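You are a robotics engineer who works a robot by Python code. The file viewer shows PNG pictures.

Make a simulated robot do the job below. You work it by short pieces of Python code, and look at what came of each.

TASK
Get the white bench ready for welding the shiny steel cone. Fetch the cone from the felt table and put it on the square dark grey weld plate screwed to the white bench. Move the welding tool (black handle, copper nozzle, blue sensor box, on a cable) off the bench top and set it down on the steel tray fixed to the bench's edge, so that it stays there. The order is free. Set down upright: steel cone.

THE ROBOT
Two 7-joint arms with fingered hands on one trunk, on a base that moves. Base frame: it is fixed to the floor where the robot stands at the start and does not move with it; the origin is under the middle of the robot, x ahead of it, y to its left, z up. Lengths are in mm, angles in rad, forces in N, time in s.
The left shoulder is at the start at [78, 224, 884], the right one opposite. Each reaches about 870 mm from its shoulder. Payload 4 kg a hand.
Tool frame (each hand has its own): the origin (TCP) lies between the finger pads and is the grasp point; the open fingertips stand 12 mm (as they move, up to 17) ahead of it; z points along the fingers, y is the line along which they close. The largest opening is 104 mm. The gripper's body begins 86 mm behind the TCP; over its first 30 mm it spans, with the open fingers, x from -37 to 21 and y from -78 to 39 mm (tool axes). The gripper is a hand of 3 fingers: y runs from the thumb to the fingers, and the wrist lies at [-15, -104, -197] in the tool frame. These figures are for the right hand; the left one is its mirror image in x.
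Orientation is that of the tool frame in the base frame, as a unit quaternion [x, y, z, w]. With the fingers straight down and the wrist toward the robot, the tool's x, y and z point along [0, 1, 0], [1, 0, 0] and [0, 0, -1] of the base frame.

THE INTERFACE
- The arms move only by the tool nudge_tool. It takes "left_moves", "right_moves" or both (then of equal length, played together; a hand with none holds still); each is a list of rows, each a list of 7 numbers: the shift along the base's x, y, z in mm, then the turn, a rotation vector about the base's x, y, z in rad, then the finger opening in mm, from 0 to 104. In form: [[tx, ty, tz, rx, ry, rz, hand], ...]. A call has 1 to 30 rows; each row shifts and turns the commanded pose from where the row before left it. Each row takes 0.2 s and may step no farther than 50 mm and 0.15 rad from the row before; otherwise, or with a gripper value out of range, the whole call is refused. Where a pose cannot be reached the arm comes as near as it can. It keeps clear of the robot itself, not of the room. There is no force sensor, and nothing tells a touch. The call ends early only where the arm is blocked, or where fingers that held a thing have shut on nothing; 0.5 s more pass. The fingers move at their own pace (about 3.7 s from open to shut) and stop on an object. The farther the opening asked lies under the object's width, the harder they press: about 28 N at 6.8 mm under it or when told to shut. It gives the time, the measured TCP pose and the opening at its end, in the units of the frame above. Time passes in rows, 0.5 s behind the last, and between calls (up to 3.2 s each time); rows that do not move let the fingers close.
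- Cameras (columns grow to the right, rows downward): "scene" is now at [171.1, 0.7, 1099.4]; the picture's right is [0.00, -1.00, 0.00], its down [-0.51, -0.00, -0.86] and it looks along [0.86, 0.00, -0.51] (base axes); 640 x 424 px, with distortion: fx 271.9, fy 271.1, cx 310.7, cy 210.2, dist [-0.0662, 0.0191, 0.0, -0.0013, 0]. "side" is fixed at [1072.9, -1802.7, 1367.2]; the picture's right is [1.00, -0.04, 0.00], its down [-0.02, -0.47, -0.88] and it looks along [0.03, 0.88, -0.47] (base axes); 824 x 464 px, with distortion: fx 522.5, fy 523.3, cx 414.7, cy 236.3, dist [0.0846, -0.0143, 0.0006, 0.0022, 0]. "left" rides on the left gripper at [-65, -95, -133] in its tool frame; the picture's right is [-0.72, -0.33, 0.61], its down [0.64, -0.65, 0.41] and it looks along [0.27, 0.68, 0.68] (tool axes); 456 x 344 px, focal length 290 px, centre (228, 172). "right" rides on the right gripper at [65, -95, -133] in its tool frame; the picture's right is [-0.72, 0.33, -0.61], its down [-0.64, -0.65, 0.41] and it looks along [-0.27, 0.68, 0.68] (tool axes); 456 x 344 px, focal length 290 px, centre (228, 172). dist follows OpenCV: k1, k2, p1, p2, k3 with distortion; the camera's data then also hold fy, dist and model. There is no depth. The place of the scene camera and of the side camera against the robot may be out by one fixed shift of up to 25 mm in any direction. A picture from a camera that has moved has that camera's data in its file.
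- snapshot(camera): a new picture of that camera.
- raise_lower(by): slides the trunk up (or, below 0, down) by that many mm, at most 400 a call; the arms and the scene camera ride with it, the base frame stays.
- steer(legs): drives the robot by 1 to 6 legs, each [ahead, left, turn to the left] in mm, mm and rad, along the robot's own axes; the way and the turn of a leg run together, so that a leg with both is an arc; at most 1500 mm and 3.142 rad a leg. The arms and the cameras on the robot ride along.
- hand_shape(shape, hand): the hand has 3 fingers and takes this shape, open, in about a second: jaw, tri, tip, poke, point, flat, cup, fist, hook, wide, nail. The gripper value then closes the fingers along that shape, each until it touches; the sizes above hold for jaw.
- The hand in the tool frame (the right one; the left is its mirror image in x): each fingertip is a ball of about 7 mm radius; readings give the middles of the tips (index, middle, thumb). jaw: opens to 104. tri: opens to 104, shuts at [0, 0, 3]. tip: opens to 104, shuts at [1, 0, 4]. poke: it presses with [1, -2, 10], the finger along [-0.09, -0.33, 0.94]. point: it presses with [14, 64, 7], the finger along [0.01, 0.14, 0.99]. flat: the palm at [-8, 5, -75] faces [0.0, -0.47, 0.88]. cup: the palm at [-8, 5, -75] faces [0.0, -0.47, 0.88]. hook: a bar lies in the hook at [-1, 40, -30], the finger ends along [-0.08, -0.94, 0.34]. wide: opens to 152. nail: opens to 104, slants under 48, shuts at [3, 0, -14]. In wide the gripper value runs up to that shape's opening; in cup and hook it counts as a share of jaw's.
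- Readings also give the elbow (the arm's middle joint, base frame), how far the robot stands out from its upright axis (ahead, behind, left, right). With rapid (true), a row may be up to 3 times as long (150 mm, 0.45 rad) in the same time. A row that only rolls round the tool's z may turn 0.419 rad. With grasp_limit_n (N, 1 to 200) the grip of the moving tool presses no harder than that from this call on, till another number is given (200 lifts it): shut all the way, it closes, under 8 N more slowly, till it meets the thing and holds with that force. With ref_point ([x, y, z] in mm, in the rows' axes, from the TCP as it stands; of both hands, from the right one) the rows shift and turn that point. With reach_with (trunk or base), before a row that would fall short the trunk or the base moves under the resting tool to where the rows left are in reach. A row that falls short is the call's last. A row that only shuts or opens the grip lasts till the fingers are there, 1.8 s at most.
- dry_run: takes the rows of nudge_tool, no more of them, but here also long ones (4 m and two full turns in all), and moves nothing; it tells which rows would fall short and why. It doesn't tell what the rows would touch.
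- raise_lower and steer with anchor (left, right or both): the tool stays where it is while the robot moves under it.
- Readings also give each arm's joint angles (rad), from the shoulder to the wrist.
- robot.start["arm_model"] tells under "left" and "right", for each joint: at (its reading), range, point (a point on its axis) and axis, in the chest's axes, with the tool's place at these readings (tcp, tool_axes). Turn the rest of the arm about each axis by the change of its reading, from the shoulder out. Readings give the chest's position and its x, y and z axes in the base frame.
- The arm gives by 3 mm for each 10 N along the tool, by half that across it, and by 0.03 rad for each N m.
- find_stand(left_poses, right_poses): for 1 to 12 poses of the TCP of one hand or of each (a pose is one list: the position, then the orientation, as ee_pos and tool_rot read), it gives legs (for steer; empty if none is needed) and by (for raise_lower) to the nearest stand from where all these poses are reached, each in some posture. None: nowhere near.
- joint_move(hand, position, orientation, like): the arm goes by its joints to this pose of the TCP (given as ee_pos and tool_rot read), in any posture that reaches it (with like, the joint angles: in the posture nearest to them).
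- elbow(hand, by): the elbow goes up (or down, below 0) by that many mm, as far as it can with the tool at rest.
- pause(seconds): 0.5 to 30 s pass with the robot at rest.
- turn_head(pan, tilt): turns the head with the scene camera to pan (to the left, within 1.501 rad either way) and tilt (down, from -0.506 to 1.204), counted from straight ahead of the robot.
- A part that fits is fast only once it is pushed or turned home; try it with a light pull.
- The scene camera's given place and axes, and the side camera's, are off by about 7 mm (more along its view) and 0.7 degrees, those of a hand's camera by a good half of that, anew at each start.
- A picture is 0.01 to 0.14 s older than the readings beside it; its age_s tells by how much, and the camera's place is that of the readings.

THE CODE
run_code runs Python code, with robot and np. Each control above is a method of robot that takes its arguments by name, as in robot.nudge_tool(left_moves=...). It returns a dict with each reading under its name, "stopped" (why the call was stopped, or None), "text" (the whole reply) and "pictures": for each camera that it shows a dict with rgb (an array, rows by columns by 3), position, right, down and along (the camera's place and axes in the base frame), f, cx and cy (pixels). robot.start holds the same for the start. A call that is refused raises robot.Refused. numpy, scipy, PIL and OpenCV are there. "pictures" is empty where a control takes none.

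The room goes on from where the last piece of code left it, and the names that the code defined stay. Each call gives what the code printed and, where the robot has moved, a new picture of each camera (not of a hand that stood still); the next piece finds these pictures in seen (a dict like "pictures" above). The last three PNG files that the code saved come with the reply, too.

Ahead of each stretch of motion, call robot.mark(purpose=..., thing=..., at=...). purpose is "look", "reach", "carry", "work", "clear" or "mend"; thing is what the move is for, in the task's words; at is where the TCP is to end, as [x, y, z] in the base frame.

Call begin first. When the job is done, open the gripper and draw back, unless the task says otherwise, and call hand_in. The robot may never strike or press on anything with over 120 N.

Request:
begin()

```text
The code runs in /workdir/runs/start0.
t: 0.0
left_ee_pos: [481.9, 310.1, 759.4]
left_tool_rot: [0.708, 0.707, 0.0, 0.0]
left_grip_width: 103.5
left_shape: jaw
left_fingertips: [[-6.1, 57.8, 3.1], [10.9, 59.5, 3.9], [0.2, -60.1, 1.7]]
left_joint angles: [0.408, 0.935, 0.162, 2.279, 0.955, -1.881, 0.583]
left_elbow: [206.2, 475.2, 729.6]
right_ee_pos: [486.4, -147.6, 797.0]
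right_tool_rot: [0.707, 0.707, -0.002, 0.001]
right_grip_width: 103.6
right_shape: jaw
right_fingertips: [[6.1, 58.1, 3.9], [-11.0, 59.1, 4.1], [0.3, -59.8, 1.9]]
right_joint angles: [0.944, 0.857, -0.393, 2.295, 0.965, -2.012, 1.096]
right_elbow: [326.1, -417.4, 799.3]
trunk travel left (down, up): [-297.0, 643.0]
robot x, y, heading: [-2.0, -0.0, 0.0]
stands out: [563.0, 345.0, 557.0, 494.0]
chest position: [2.3, -0.3, 880.4]
chest axes: [[1.0, 0.0, -0.0023], [0.0, 1.0, -0.0005], [0.0023, 0.0005, 1.0]]
head pan, tilt: [0.002, 0.536]
at 0 s; pictures: scene, right, left, side
```

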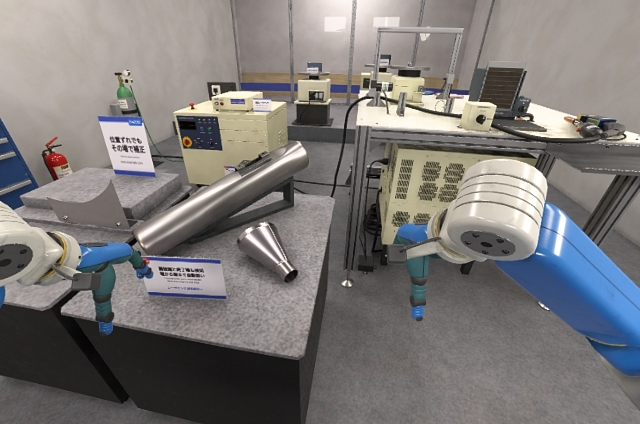

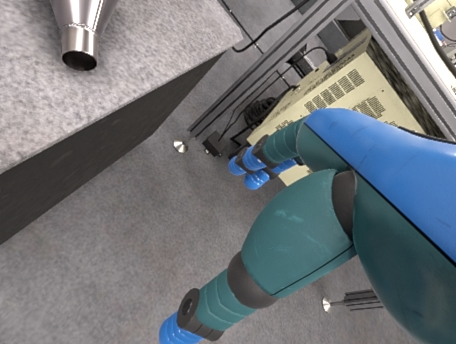

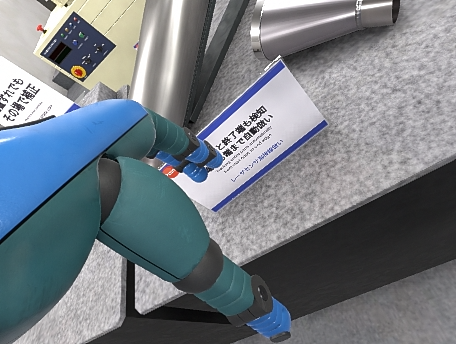

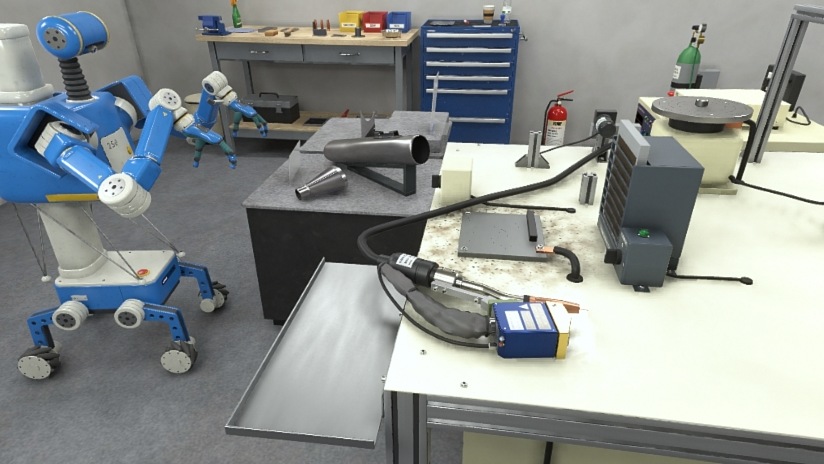

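```python
import numpy as np, cv2, json
from PIL import Image
print(robot.start.keys())
P=robot.start['pictures']
for k,v in P.items():
    print(k,{kk:(vv if kk!='rgb' else vv.shape) for kk,vv in v.items()})
print(json.dumps(robot.start['arm_model']))
def save(pic,name,box=None,s=2):
    im=Image.fromarray(np.asarray(pic['rgb']).astype('uint8'))
    if box: im=im.crop(box)
    im=im.resize((int(im.width*s),int(im.height*s)),Image.BICUBIC)
    im.save(name)
save(P['scene'],'a.png',s=2.5)
save(P['side'],'b.png',s=2)
```

```text
dict_keys(['stopped', 'text', 't', 'left_ee_pos', 'left_tool_rot', 'left_grip_width', 'left_shape', 'left_fingertips', 'left_joint angles', 'left_elbow', 'right_ee_pos', 'right_tool_rot', 'right_grip_width', 'right_shape', 'right_fingertips', 'right_joint angles', 'right_elbow', 'trunk travel left (down, up)', 'robot x, y, heading', 'stands out', 'chest position', 'chest axes', 'head pan, tilt', 'pictures', 'arm_model'])
scene {'position': array([1.7110e+02, 7.0000e-01, 1.0994e+03]), 'right': array([ 1.1e-03, -1.0e+00,  5.0e-04]), 'down': array([-0.5129, -0.001 , -0.8584]), 'along': array([ 8.584e-01,  6.000e-04, -5.129e-01]), 'f': 271.9, 'cx': 310.7, 'cy': 210.2, 'fy': 271.1, 'dist': array([-0.0662,  0.0191,  0.    , -0.0013,  0.    ]), 'model': 'radial', 'age_s': 0.025, 'rgb': (424, 640, 3)}
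right {'position': array([392.2, -83.4, 928. ]), 'right': array([ 0.3255, -0.7189,  0.6142]), 'down': array([-0.6534, -0.6405, -0.4036]), 'along': array([ 0.6835, -0.2699, -0.6783]), 'f': 289.5, 'cx': 228.0, 'cy': 172.0, 'age_s': 0.021, 'rgb': (344, 456, 3)}
left {'position': array([387.1, 244.4, 891.3]), 'right': array([-0.3276, -0.72  , -0.6118]), 'down': array([-0.6523,  0.6409, -0.4047]), 'along': array([ 0.6835,  0.2665, -0.6796]), 'f': 289.5, 'cx': 228.0, 'cy': 172.0, 'age_s': 0.039, 'rgb': (344, 456, 3)}
side {'position': array([ 1072.9, -1802.7,  1367.2]), 'right': array([ 0.9992, -0.0389,  0.    ]), 'down': array([-0.0182, -0.4668, -0.8842]), 'along': array([ 0.0344,  0.8835, -0.4672]), 'f': 522.5, 'cx': 414.7, 'cy': 236.3, 'fy': 523.3, 'dist': array([ 0.0846, -0.0143,  0.0006,  0.0022,  0.    ]), 'model': 'radial', 'age_s': 0.038, 'rgb': (464, 824, 3)}
{"left": {"at": [0.40928, 0.9348, 0.16214, 2.27992, 0.95522, -1.88164, 0.58346], "range": [[-1.15192, 2.96706], [-0.40143, 2.56563], [-2.56563, 2.56563], [0.03491, 2.51327], [-2.86234, 2.86234], [-2.00713, 2.00713], [-3.00197, 3.00197]], "point": [[68.0, 154.5, 1.1], [76.2, 224.0, 2.8], [107.1, 299.4, -48.0], [205.1, 474.7, -151.6], [275.2, 438.5, -79.8], [372.7, 324.2, 77.7], [405.9, 324.3, 33.9]], "axis": [[0.0007, -0.9552, -0.296], [0.9166, -0.1178, 0.3822], [-0.3216, -0.7851, 0.5293], [0.3826, -0.6191, -0.6858], [-0.4479, 0.525, -0.7237], [-0.4389, -0.8343, -0.3336], [-0.6046, -0.0004, 0.7965]], "slides": [false, false, false, false, false, false, false], "tcp": [477.8, 309.2, -119.2], "tool_axes": [[0.0, 1.0, 0.0006], [1.0, 0.0, 0.0035], [0.0035, 0.0006, -1.0]]}, "right": {"at": [0.94457, 0.85748, -0.39287, 2.29563, 0.96482, -2.01184, 1.09519], "range": [[-1.15192, 2.96706], [-0.40143, 2.56563], [-2.56563, 2.56563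], [0.03491, 2.51327], [-2.86234, 2.86234], [-2.00713, 2.00713], [-3.00197, 3.00197]], "point": [[68.0, -155.5, 0.9], [84.7, -222.9, 9.1], [150.8, -285.6, -21.4], [326.1, -416.8, -77.3], [362.9, -339.2, -13.9], [378.3, -164.3, 114.6], [411.6, -164.3, 70.8]], "axis": [[-0.0007, -0.9555, 0.295], [-0.5844, -0.239, -0.7755], [0.6883, -0.6522, -0.3176], [-0.1733, -0.573, 0.801], [0.071, 0.8039, 0.5905], [0.7087, -0.4573, 0.5373], [0.6045, 0.0007, -0.7966]], "slides": [false, false, false, false, false, false, false], "tcp": [483.4, -149.1, -82.3], "tool_axes": [[-0.0009, 1.0, 0.0002], [1.0, 0.0009, 0.0033], [0.0033, 0.0002, -1.0]]}}
at 0 s; pictures: a.png, b.png
```

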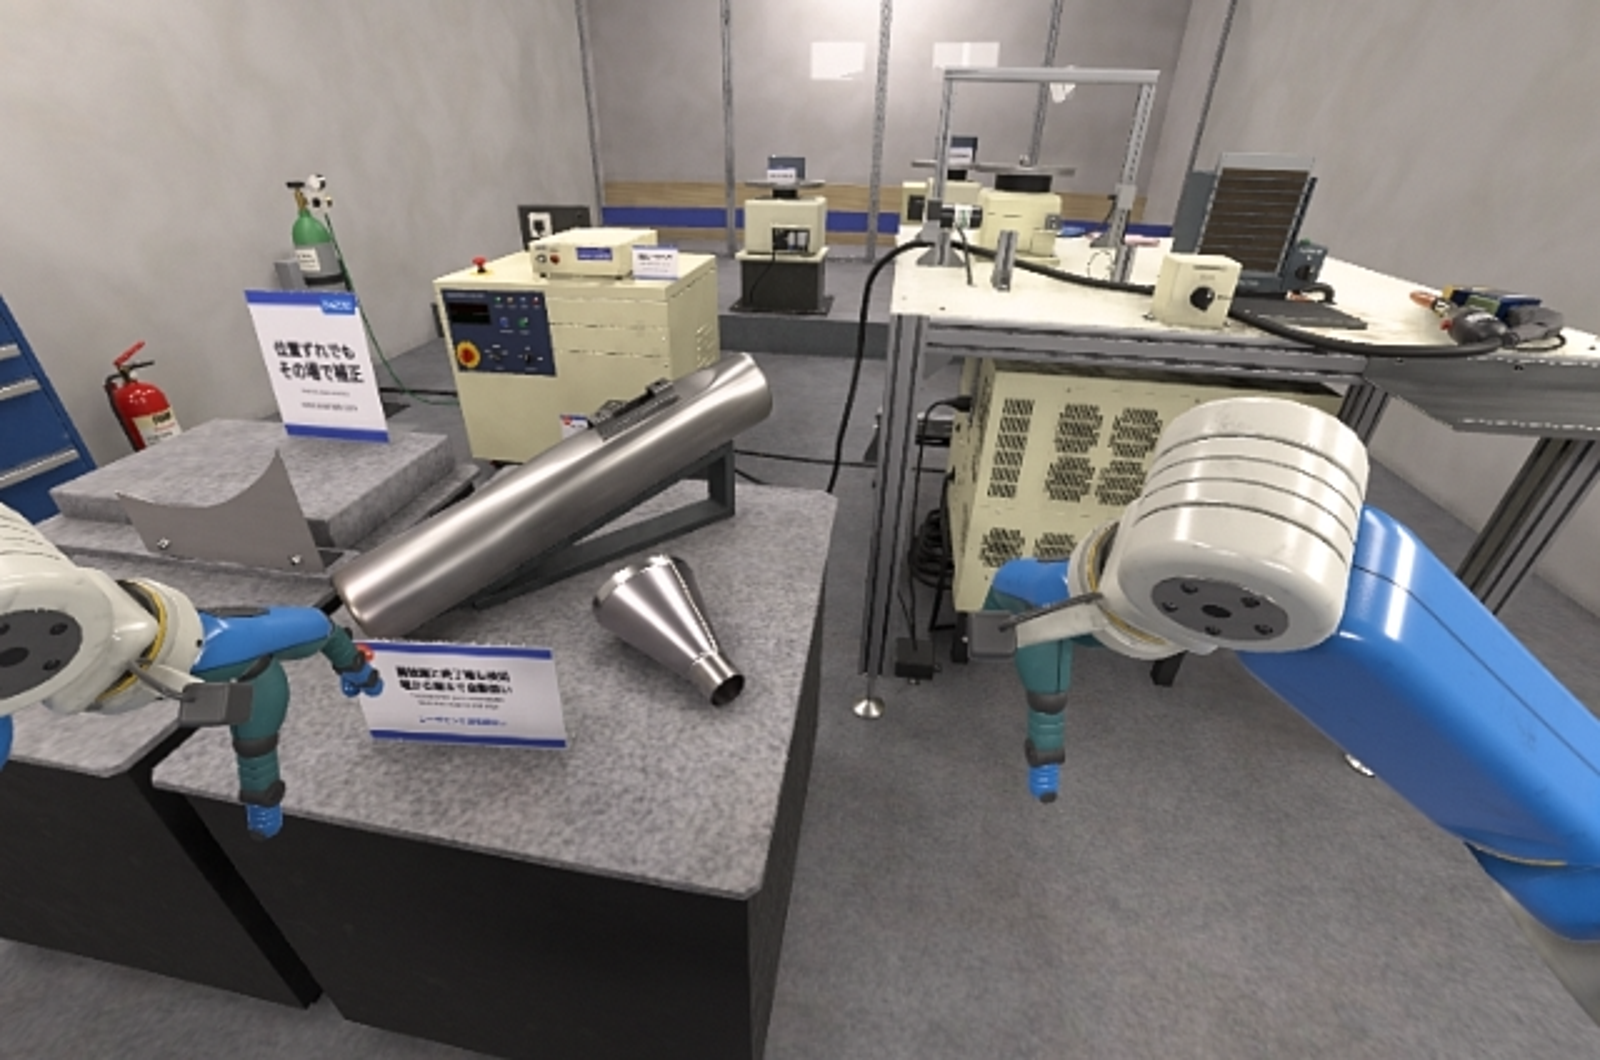

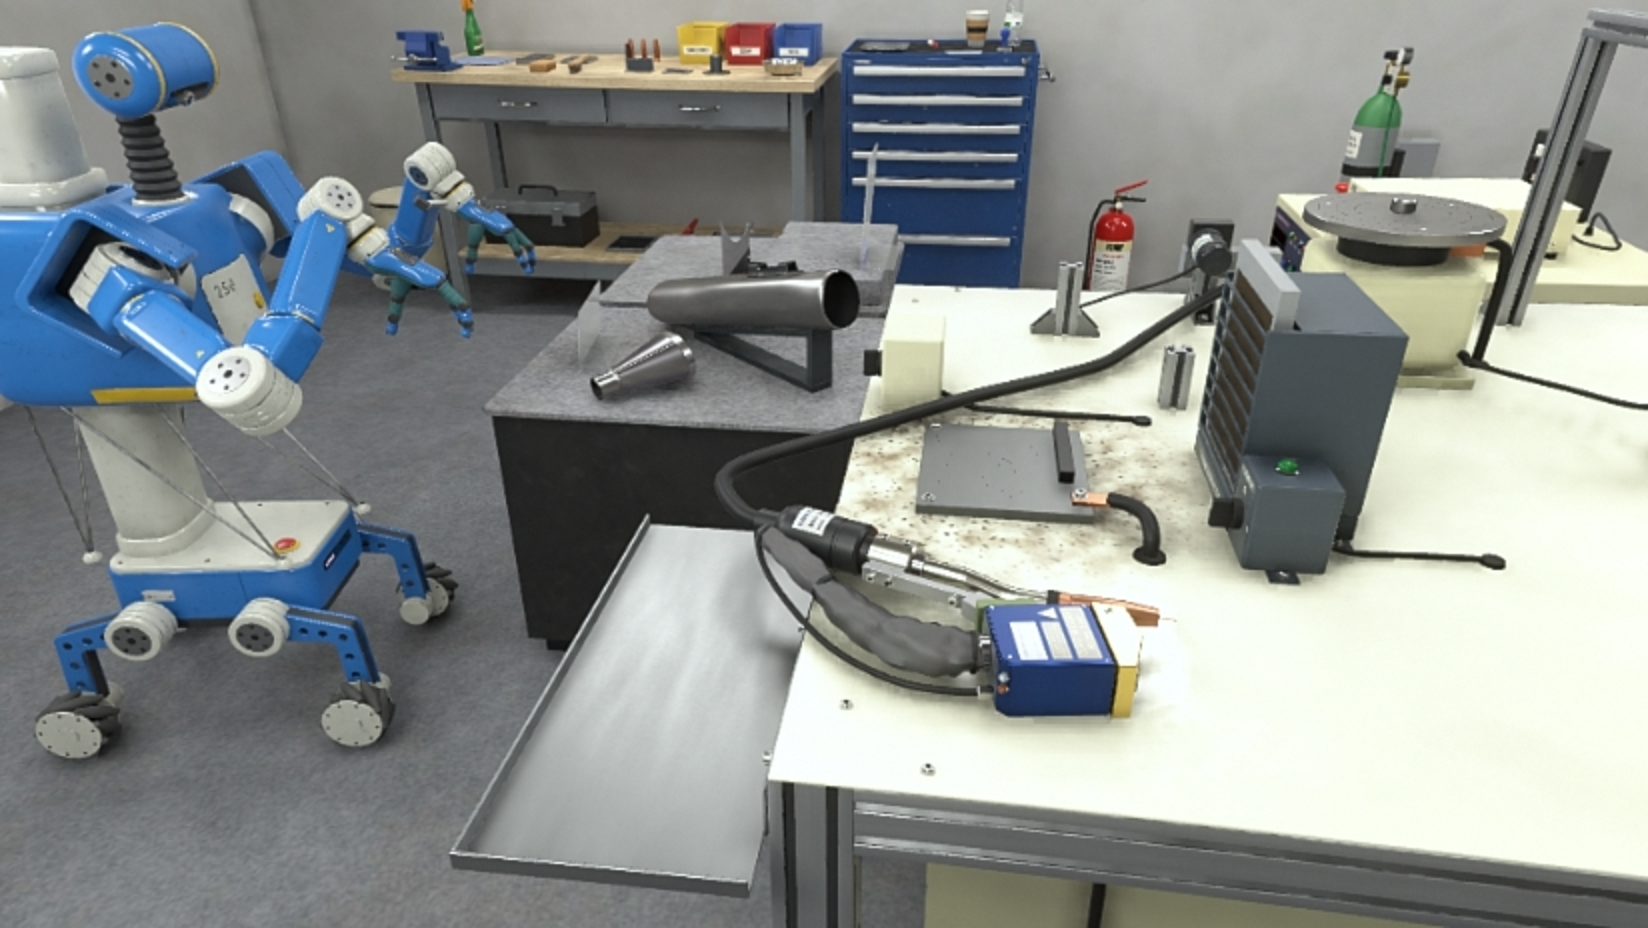

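```python
from scipy.spatial.transform import Rotation as Rot
from scipy.optimize import least_squares
np.set_printoptions(precision=3,suppress=True,linewidth=160)
def KD(p):
    K=np.array([[p['f'],0,p['cx']],[0,p.get('fy',p['f']),p['cy']],[0,0,1.]])
    D=np.array(p.get('dist',np.zeros(5)),float)
    return K,D
def Rc(p): return np.stack([p['right'],p['down'],p['along']],1).astype(float)
def ray(p,u,v):
    K,D=KD(p)
    x=cv2.undistortPointsIter(np.array([[[u,v]]],float),K,D,None,None,(cv2.TERM_CRITERIA_COUNT|cv2.TERM_CRITERIA_EPS,100,1e-9))[0,0]
    d=Rc(p)@np.array([x[0],x[1],1.]); return np.array(p['position'],float),d/np.linalg.norm(d)
def proj(p,X):
    X=np.atleast_2d(np.array(X,float)); K,D=KD(p)
    Xc=(X-p['position'])@Rc(p)
    uv,_=cv2.projectPoints(Xc.reshape(-1,1,3),np.zeros(3),np.zeros(3),K,D)
    return uv.reshape(-1,2)
def onz(p,u,v,z):
    o,d=ray(p,u,v); return o+d*(z-o[2])/d[2]
def tri(*obs):
    A=np.zeros((3,3));b=np.zeros(3);rs=[]
    for p,u,v in obs:
        o,d=ray(p,u,v);M=np.eye(3)-np.outer(d,d);A+=M;b+=M@o;rs.append((o,M))
    X=np.linalg.solve(A,b)
    return X,[round(float(np.linalg.norm(M@(X-o))),1) for o,M in rs]
def crop(pic,name,box,s=6,grid=10,pts=None,lines=None):
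    im=np.asarray(pic['rgb']).astype('uint8')
    x0,y0,x1,y1=box
    c=cv2.resize(im[y0:y1,x0:x1],None,fx=s,fy=s,interpolation=cv2.INTER_CUBIC).copy()
    f=lambda u,v:(int(round((u-x0+0.5)*s)),int(round((v-y0+0.5)*s)))
    if grid:
        for u in range((x0//grid+1)*grid,x1,grid):
            a=f(u,y0)[0]; cv2.line(c,(a,0),(a,8),(255,255,0),1)
            if (u//grid)%2==0: cv2.putText(c,str(u),(a-14,22),0,0.42,(255,255,0),1)
        for v in range((y0//grid+1)*grid,y1,grid):
            a=f(x0,v)[1]; cv2.line(c,(0,a),(8,a),(255,255,0),1)
            if (v//grid)%2==0: cv2.putText(c,str(v),(10,a+4),0,0.42,(255,255,0),1)
    if pts is not None:
        for u,v in pts: cv2.circle(c,f(u,v),2,(255,0,0),-1)
    if lines is not None:
        for L in lines:
            for i in range(len(L)-1): cv2.line(c,f(*L[i]),f(*L[i+1]),(0,255,0),1)
    Image.fromarray(c).save(name)
P0=P
crop(P['scene'],'a.png',(220,205,320,295),10)
crop(P['side'],'b.png',(280,150,370,215),11)
crop(P['left'],'c.png',(236,0,416,90),6)
```

```text
at 0 s; pictures: a.png, b.png, c.png
```

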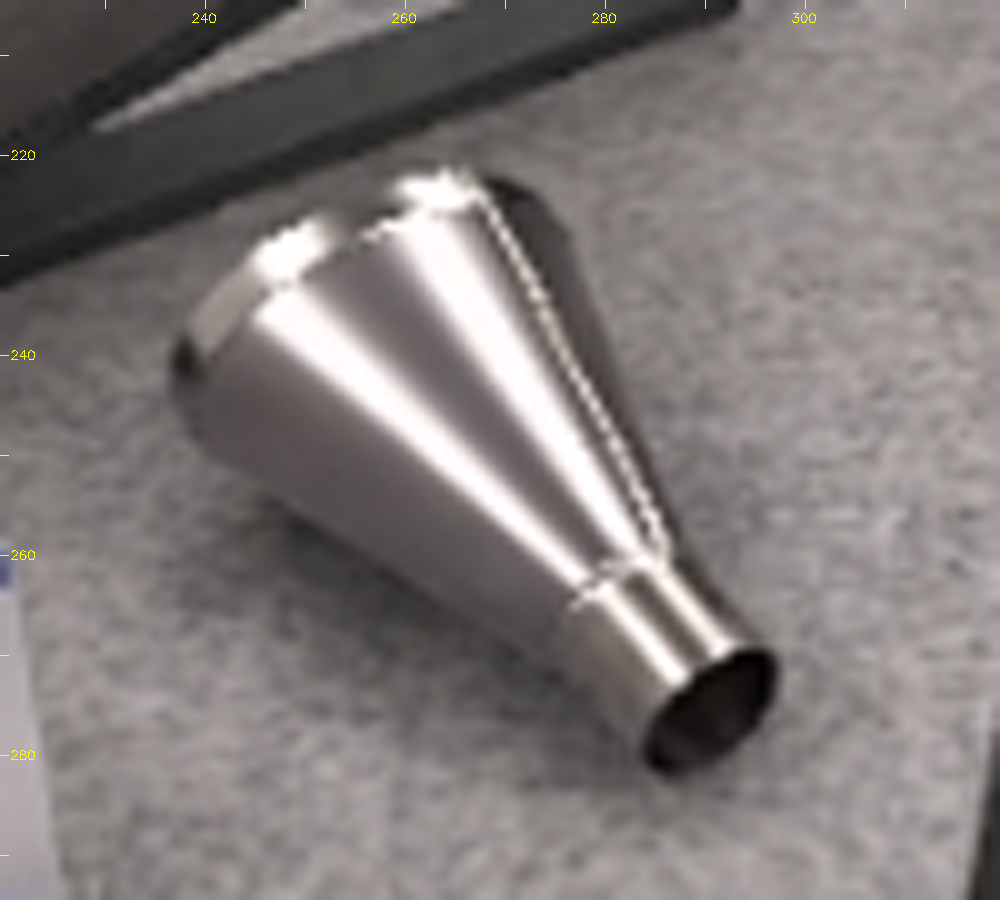

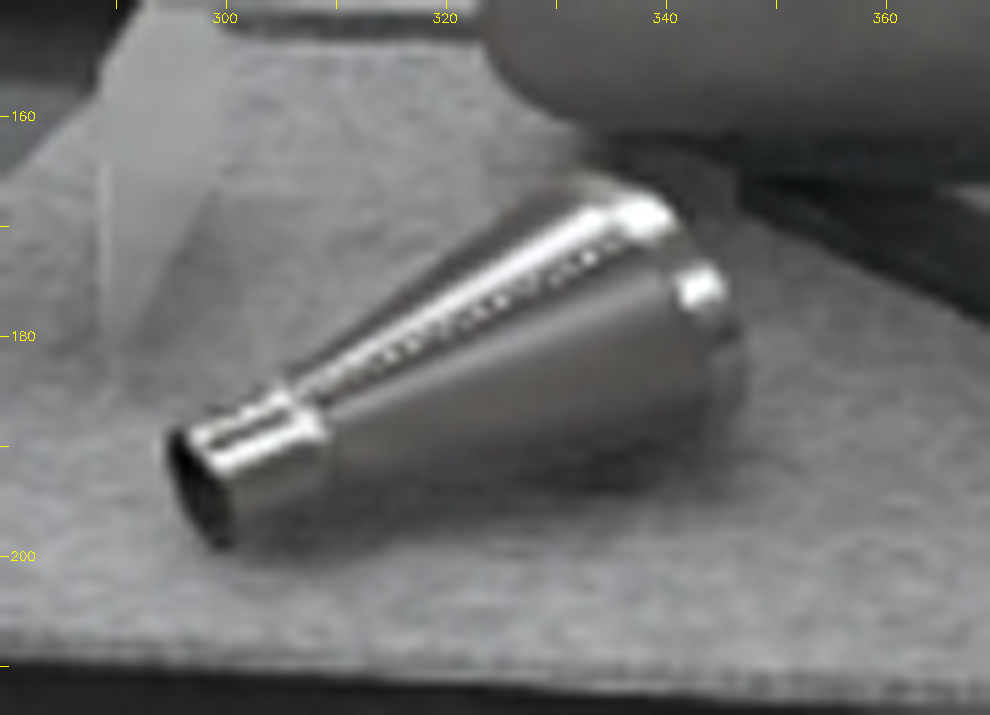

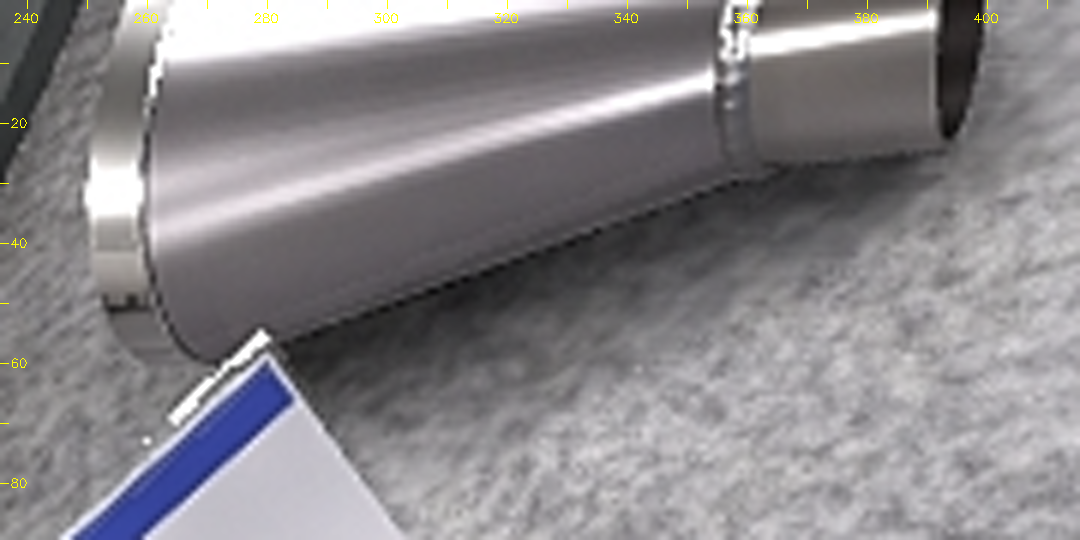

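```python
crop(P['right'],'a.png',(30,0,270,110),5)
crop(P['side'],'b.png',(345,190,605,380),6)
crop(P['scene'],'c.png',(440,85,640,195),8)
```

```text
at 0 s; pictures: a.png, b.png, c.png
```

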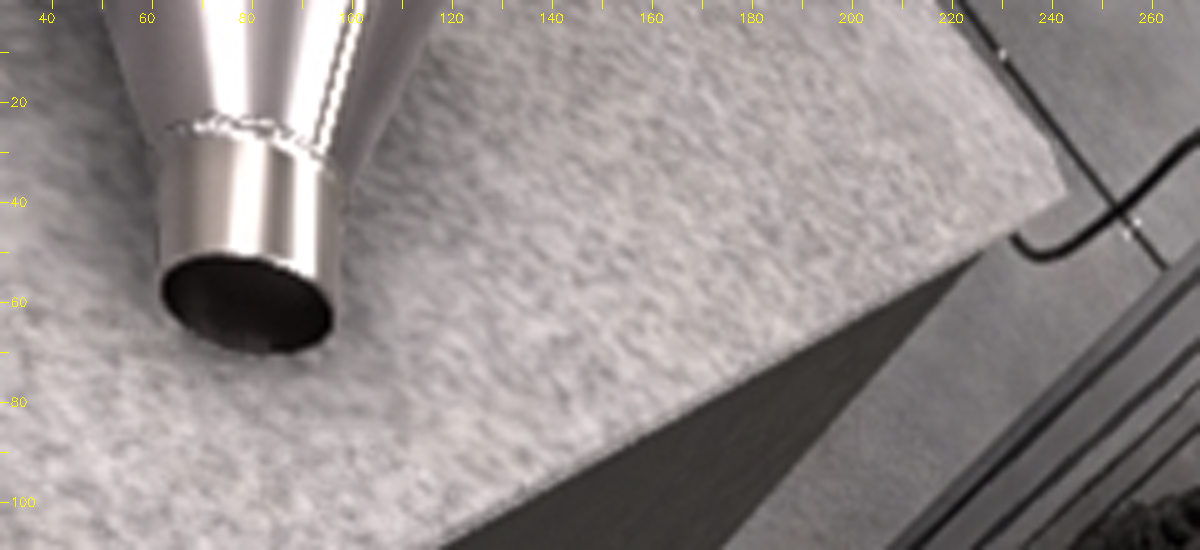

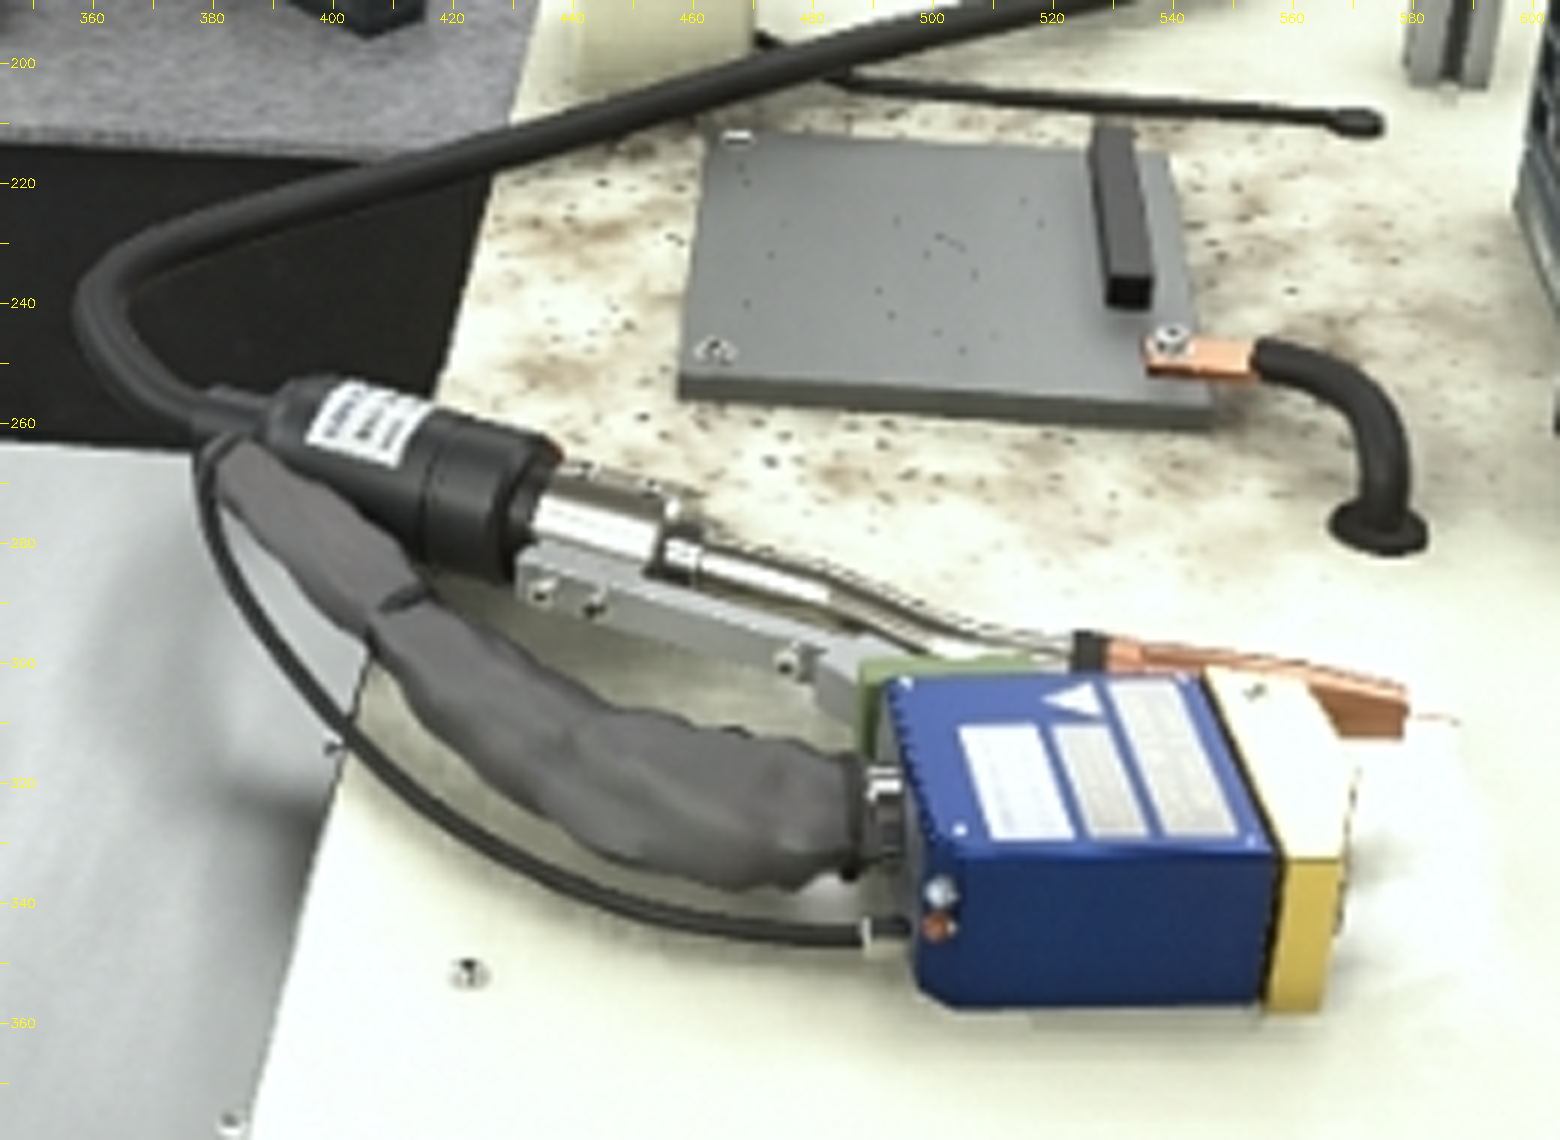

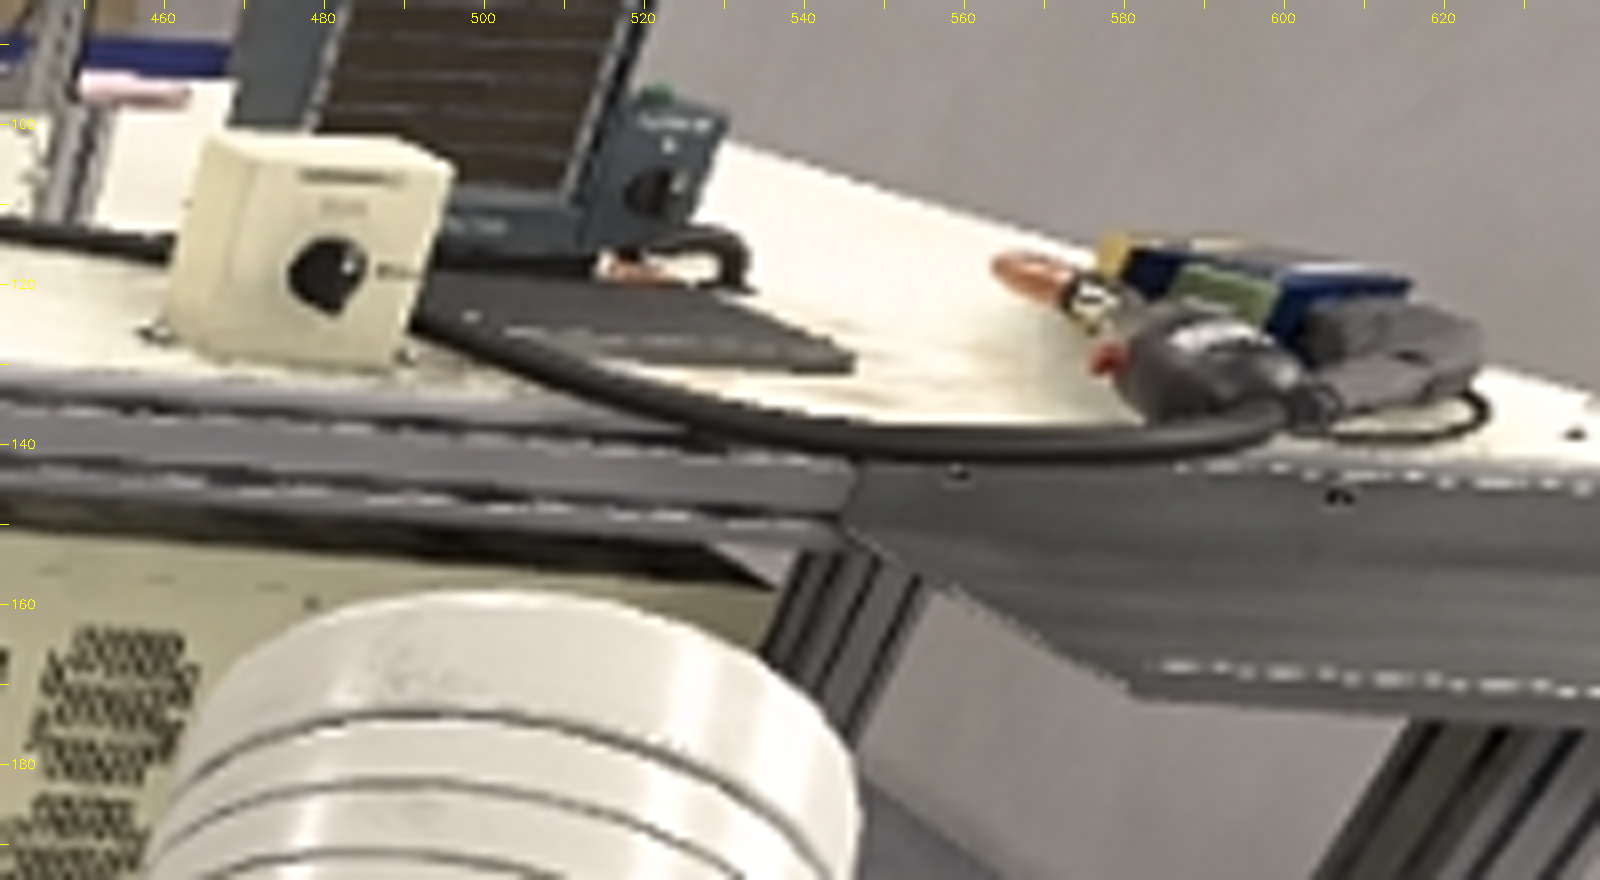

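```python
S,D_,L,R=P['scene'],P['side'],P['left'],P['right']
print('mouth sc+right',tri((S,290.5,275.5),(R,79,60.3)))
print('mouth l+right',tri((L,395.7,7),(R,79,60.3)))
print('mouth sc+side',tri((S,290.5,275.5),(D_,297.7,194)))
print('mouth r+side',tri((R,79,60.3),(D_,297.7,194)))
print('plate near corner',tri((S,546,128.5),(D_,458,252)))
print('tray far-left corner',tri((S,581,168),(D_,324,257.5)))
print('bench left corner',tri((S,356.5,125),(D_,446,142.5)))
print('table near right corner',tri((S,303,357),(D_,242.5,203.5)))
print('green lamp',tri((S,521.5,96.5),(D_,644,233)))
print('red button',tri((S,577.5,129.5),(D_,436,263.5)))
st=robot.start
def tips(st,h):
    Rm=Rot.from_quat(st[h+'_tool_rot']).as_matrix()
    return np.array(st[h+'_ee_pos'])+np.array(st[h+'_fingertips'])@Rm.T
T=np.vstack([tips(st,'left'),tips(st,'right')])
print(proj(S,T));print(proj(D_,T))
crop(D_,'a.png',(170,90,300,220),8,pts=proj(D_,T))
crop(S,'b.png',(80,240,460,370),4,pts=proj(S,T))
```

```text
mouth sc+right (array([697.68 ,  55.036, 588.406]), [4.2, 4.2])
mouth l+right (array([701.07 ,  55.546, 595.496]), [3.2, 3.2])
mouth sc+side (array([700.289,  54.058, 577.941]), [1.7, 1.7])
mouth r+side (array([702.681,  56.036, 580.943]), [6.0, 6.0])
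plate near corner (array([1193.315, -908.804,  858.085]), [0.3, 0.3])
tray far-left corner (array([ 917.228, -830.03 ,  805.868]), [0.1, 0.1])
bench left corner (array([1237.141, -176.257,  847.042]), [1.1, 1.1])
table near right corner (array([494.834,  18.657, 552.827]), [4.7, 4.7])
green lamp (array([1504.22 , -995.424,  935.508]), [3.0, 3.0])
red button (array([1141.692, -982.399,  872.589]), [4.0, 4.0])
[[147.15  266.748]
 [138.964 266.308]
 [103.312 319.871]
 [391.131 250.549]
 [400.48  250.197]
 [416.019 302.611]]
[[262.592 128.807]
 [263.957 127.799]
 [233.013 128.067]
 [232.805 156.928]
 [231.711 158.733]
 [194.578 157.061]]
at 0 s; pictures: a.png, b.png
```

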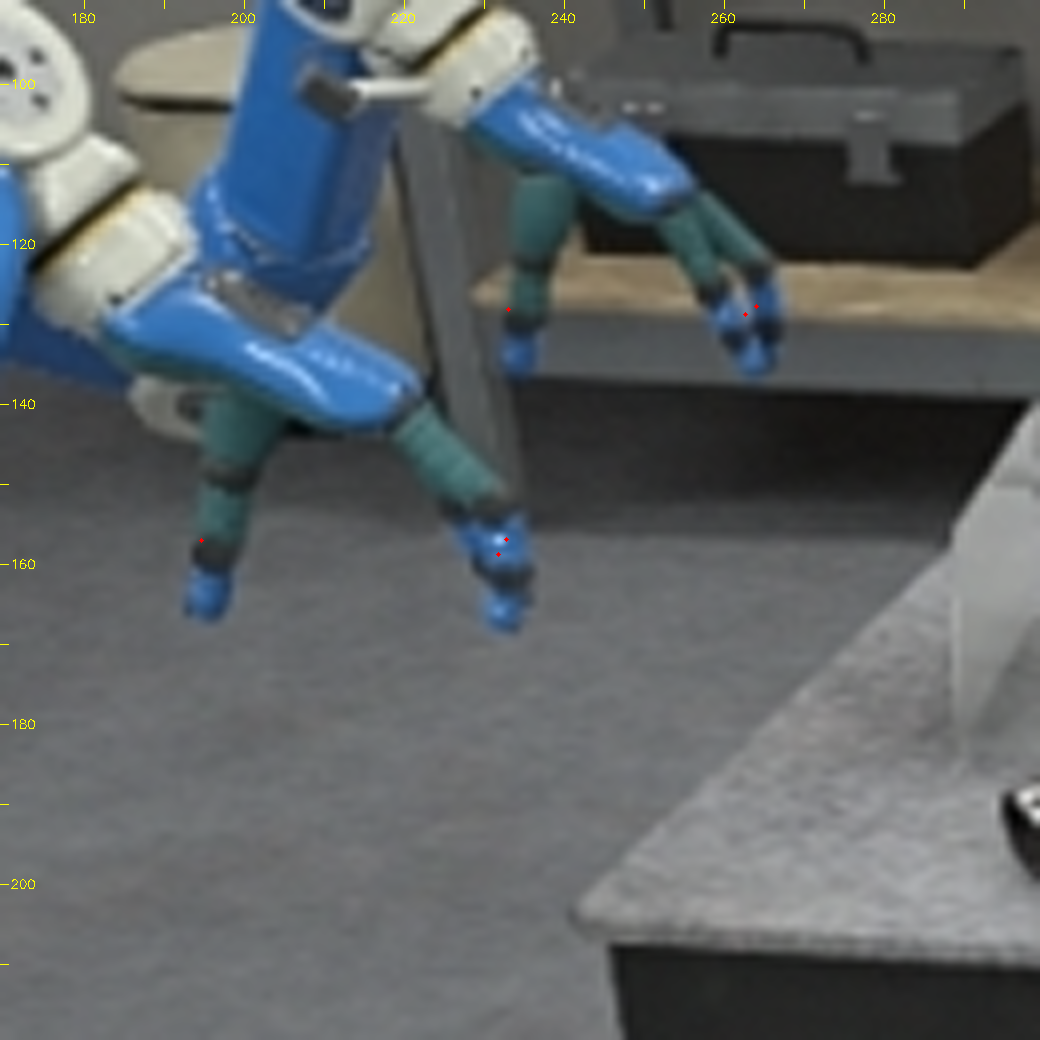

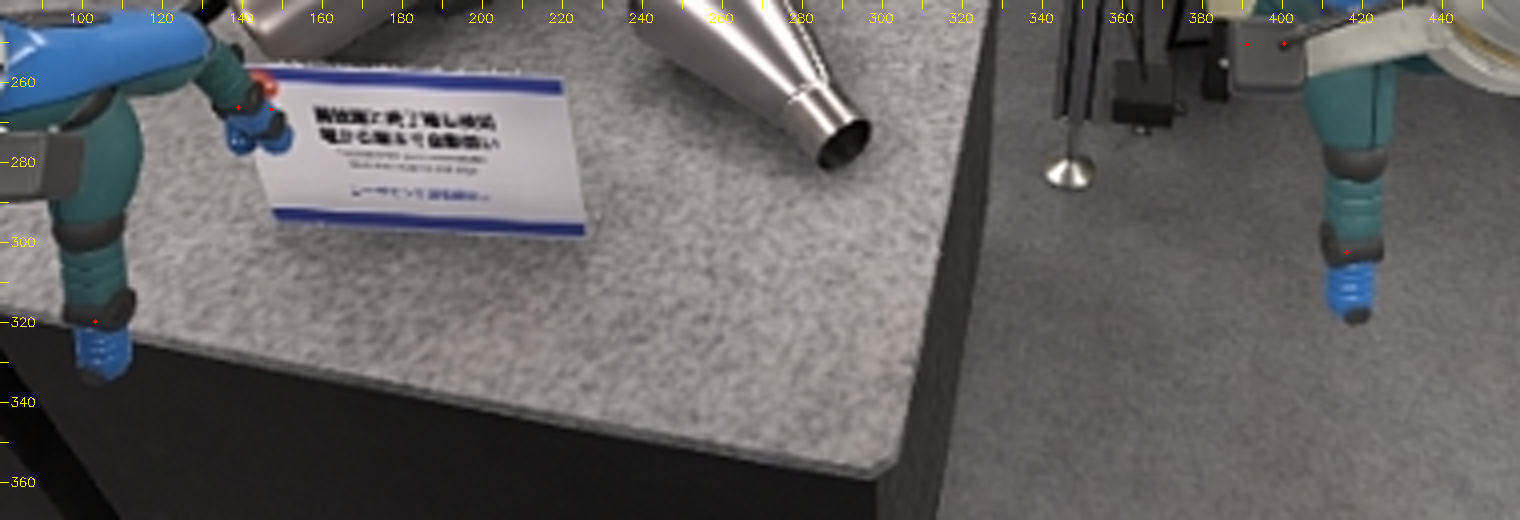

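```python
print(proj(R,T[3:]),proj(L,T[:3]))
crop(R,'a.png',(130,100,400,344),4,pts=proj(R,T[3:]))
crop(L,'b.png',(110,40,360,344),4,pts=proj(L,T[:3]))
crop(S,'c.png',(130,180,400,370),6)
```

```text
[[239.547 161.321]
 [256.01  175.414]
 [173.935 331.437]] [[213.998 162.771]
 [198.059 176.429]
 [278.098 333.568]]
at 0 s; pictures: a.png, b.png, c.png
```

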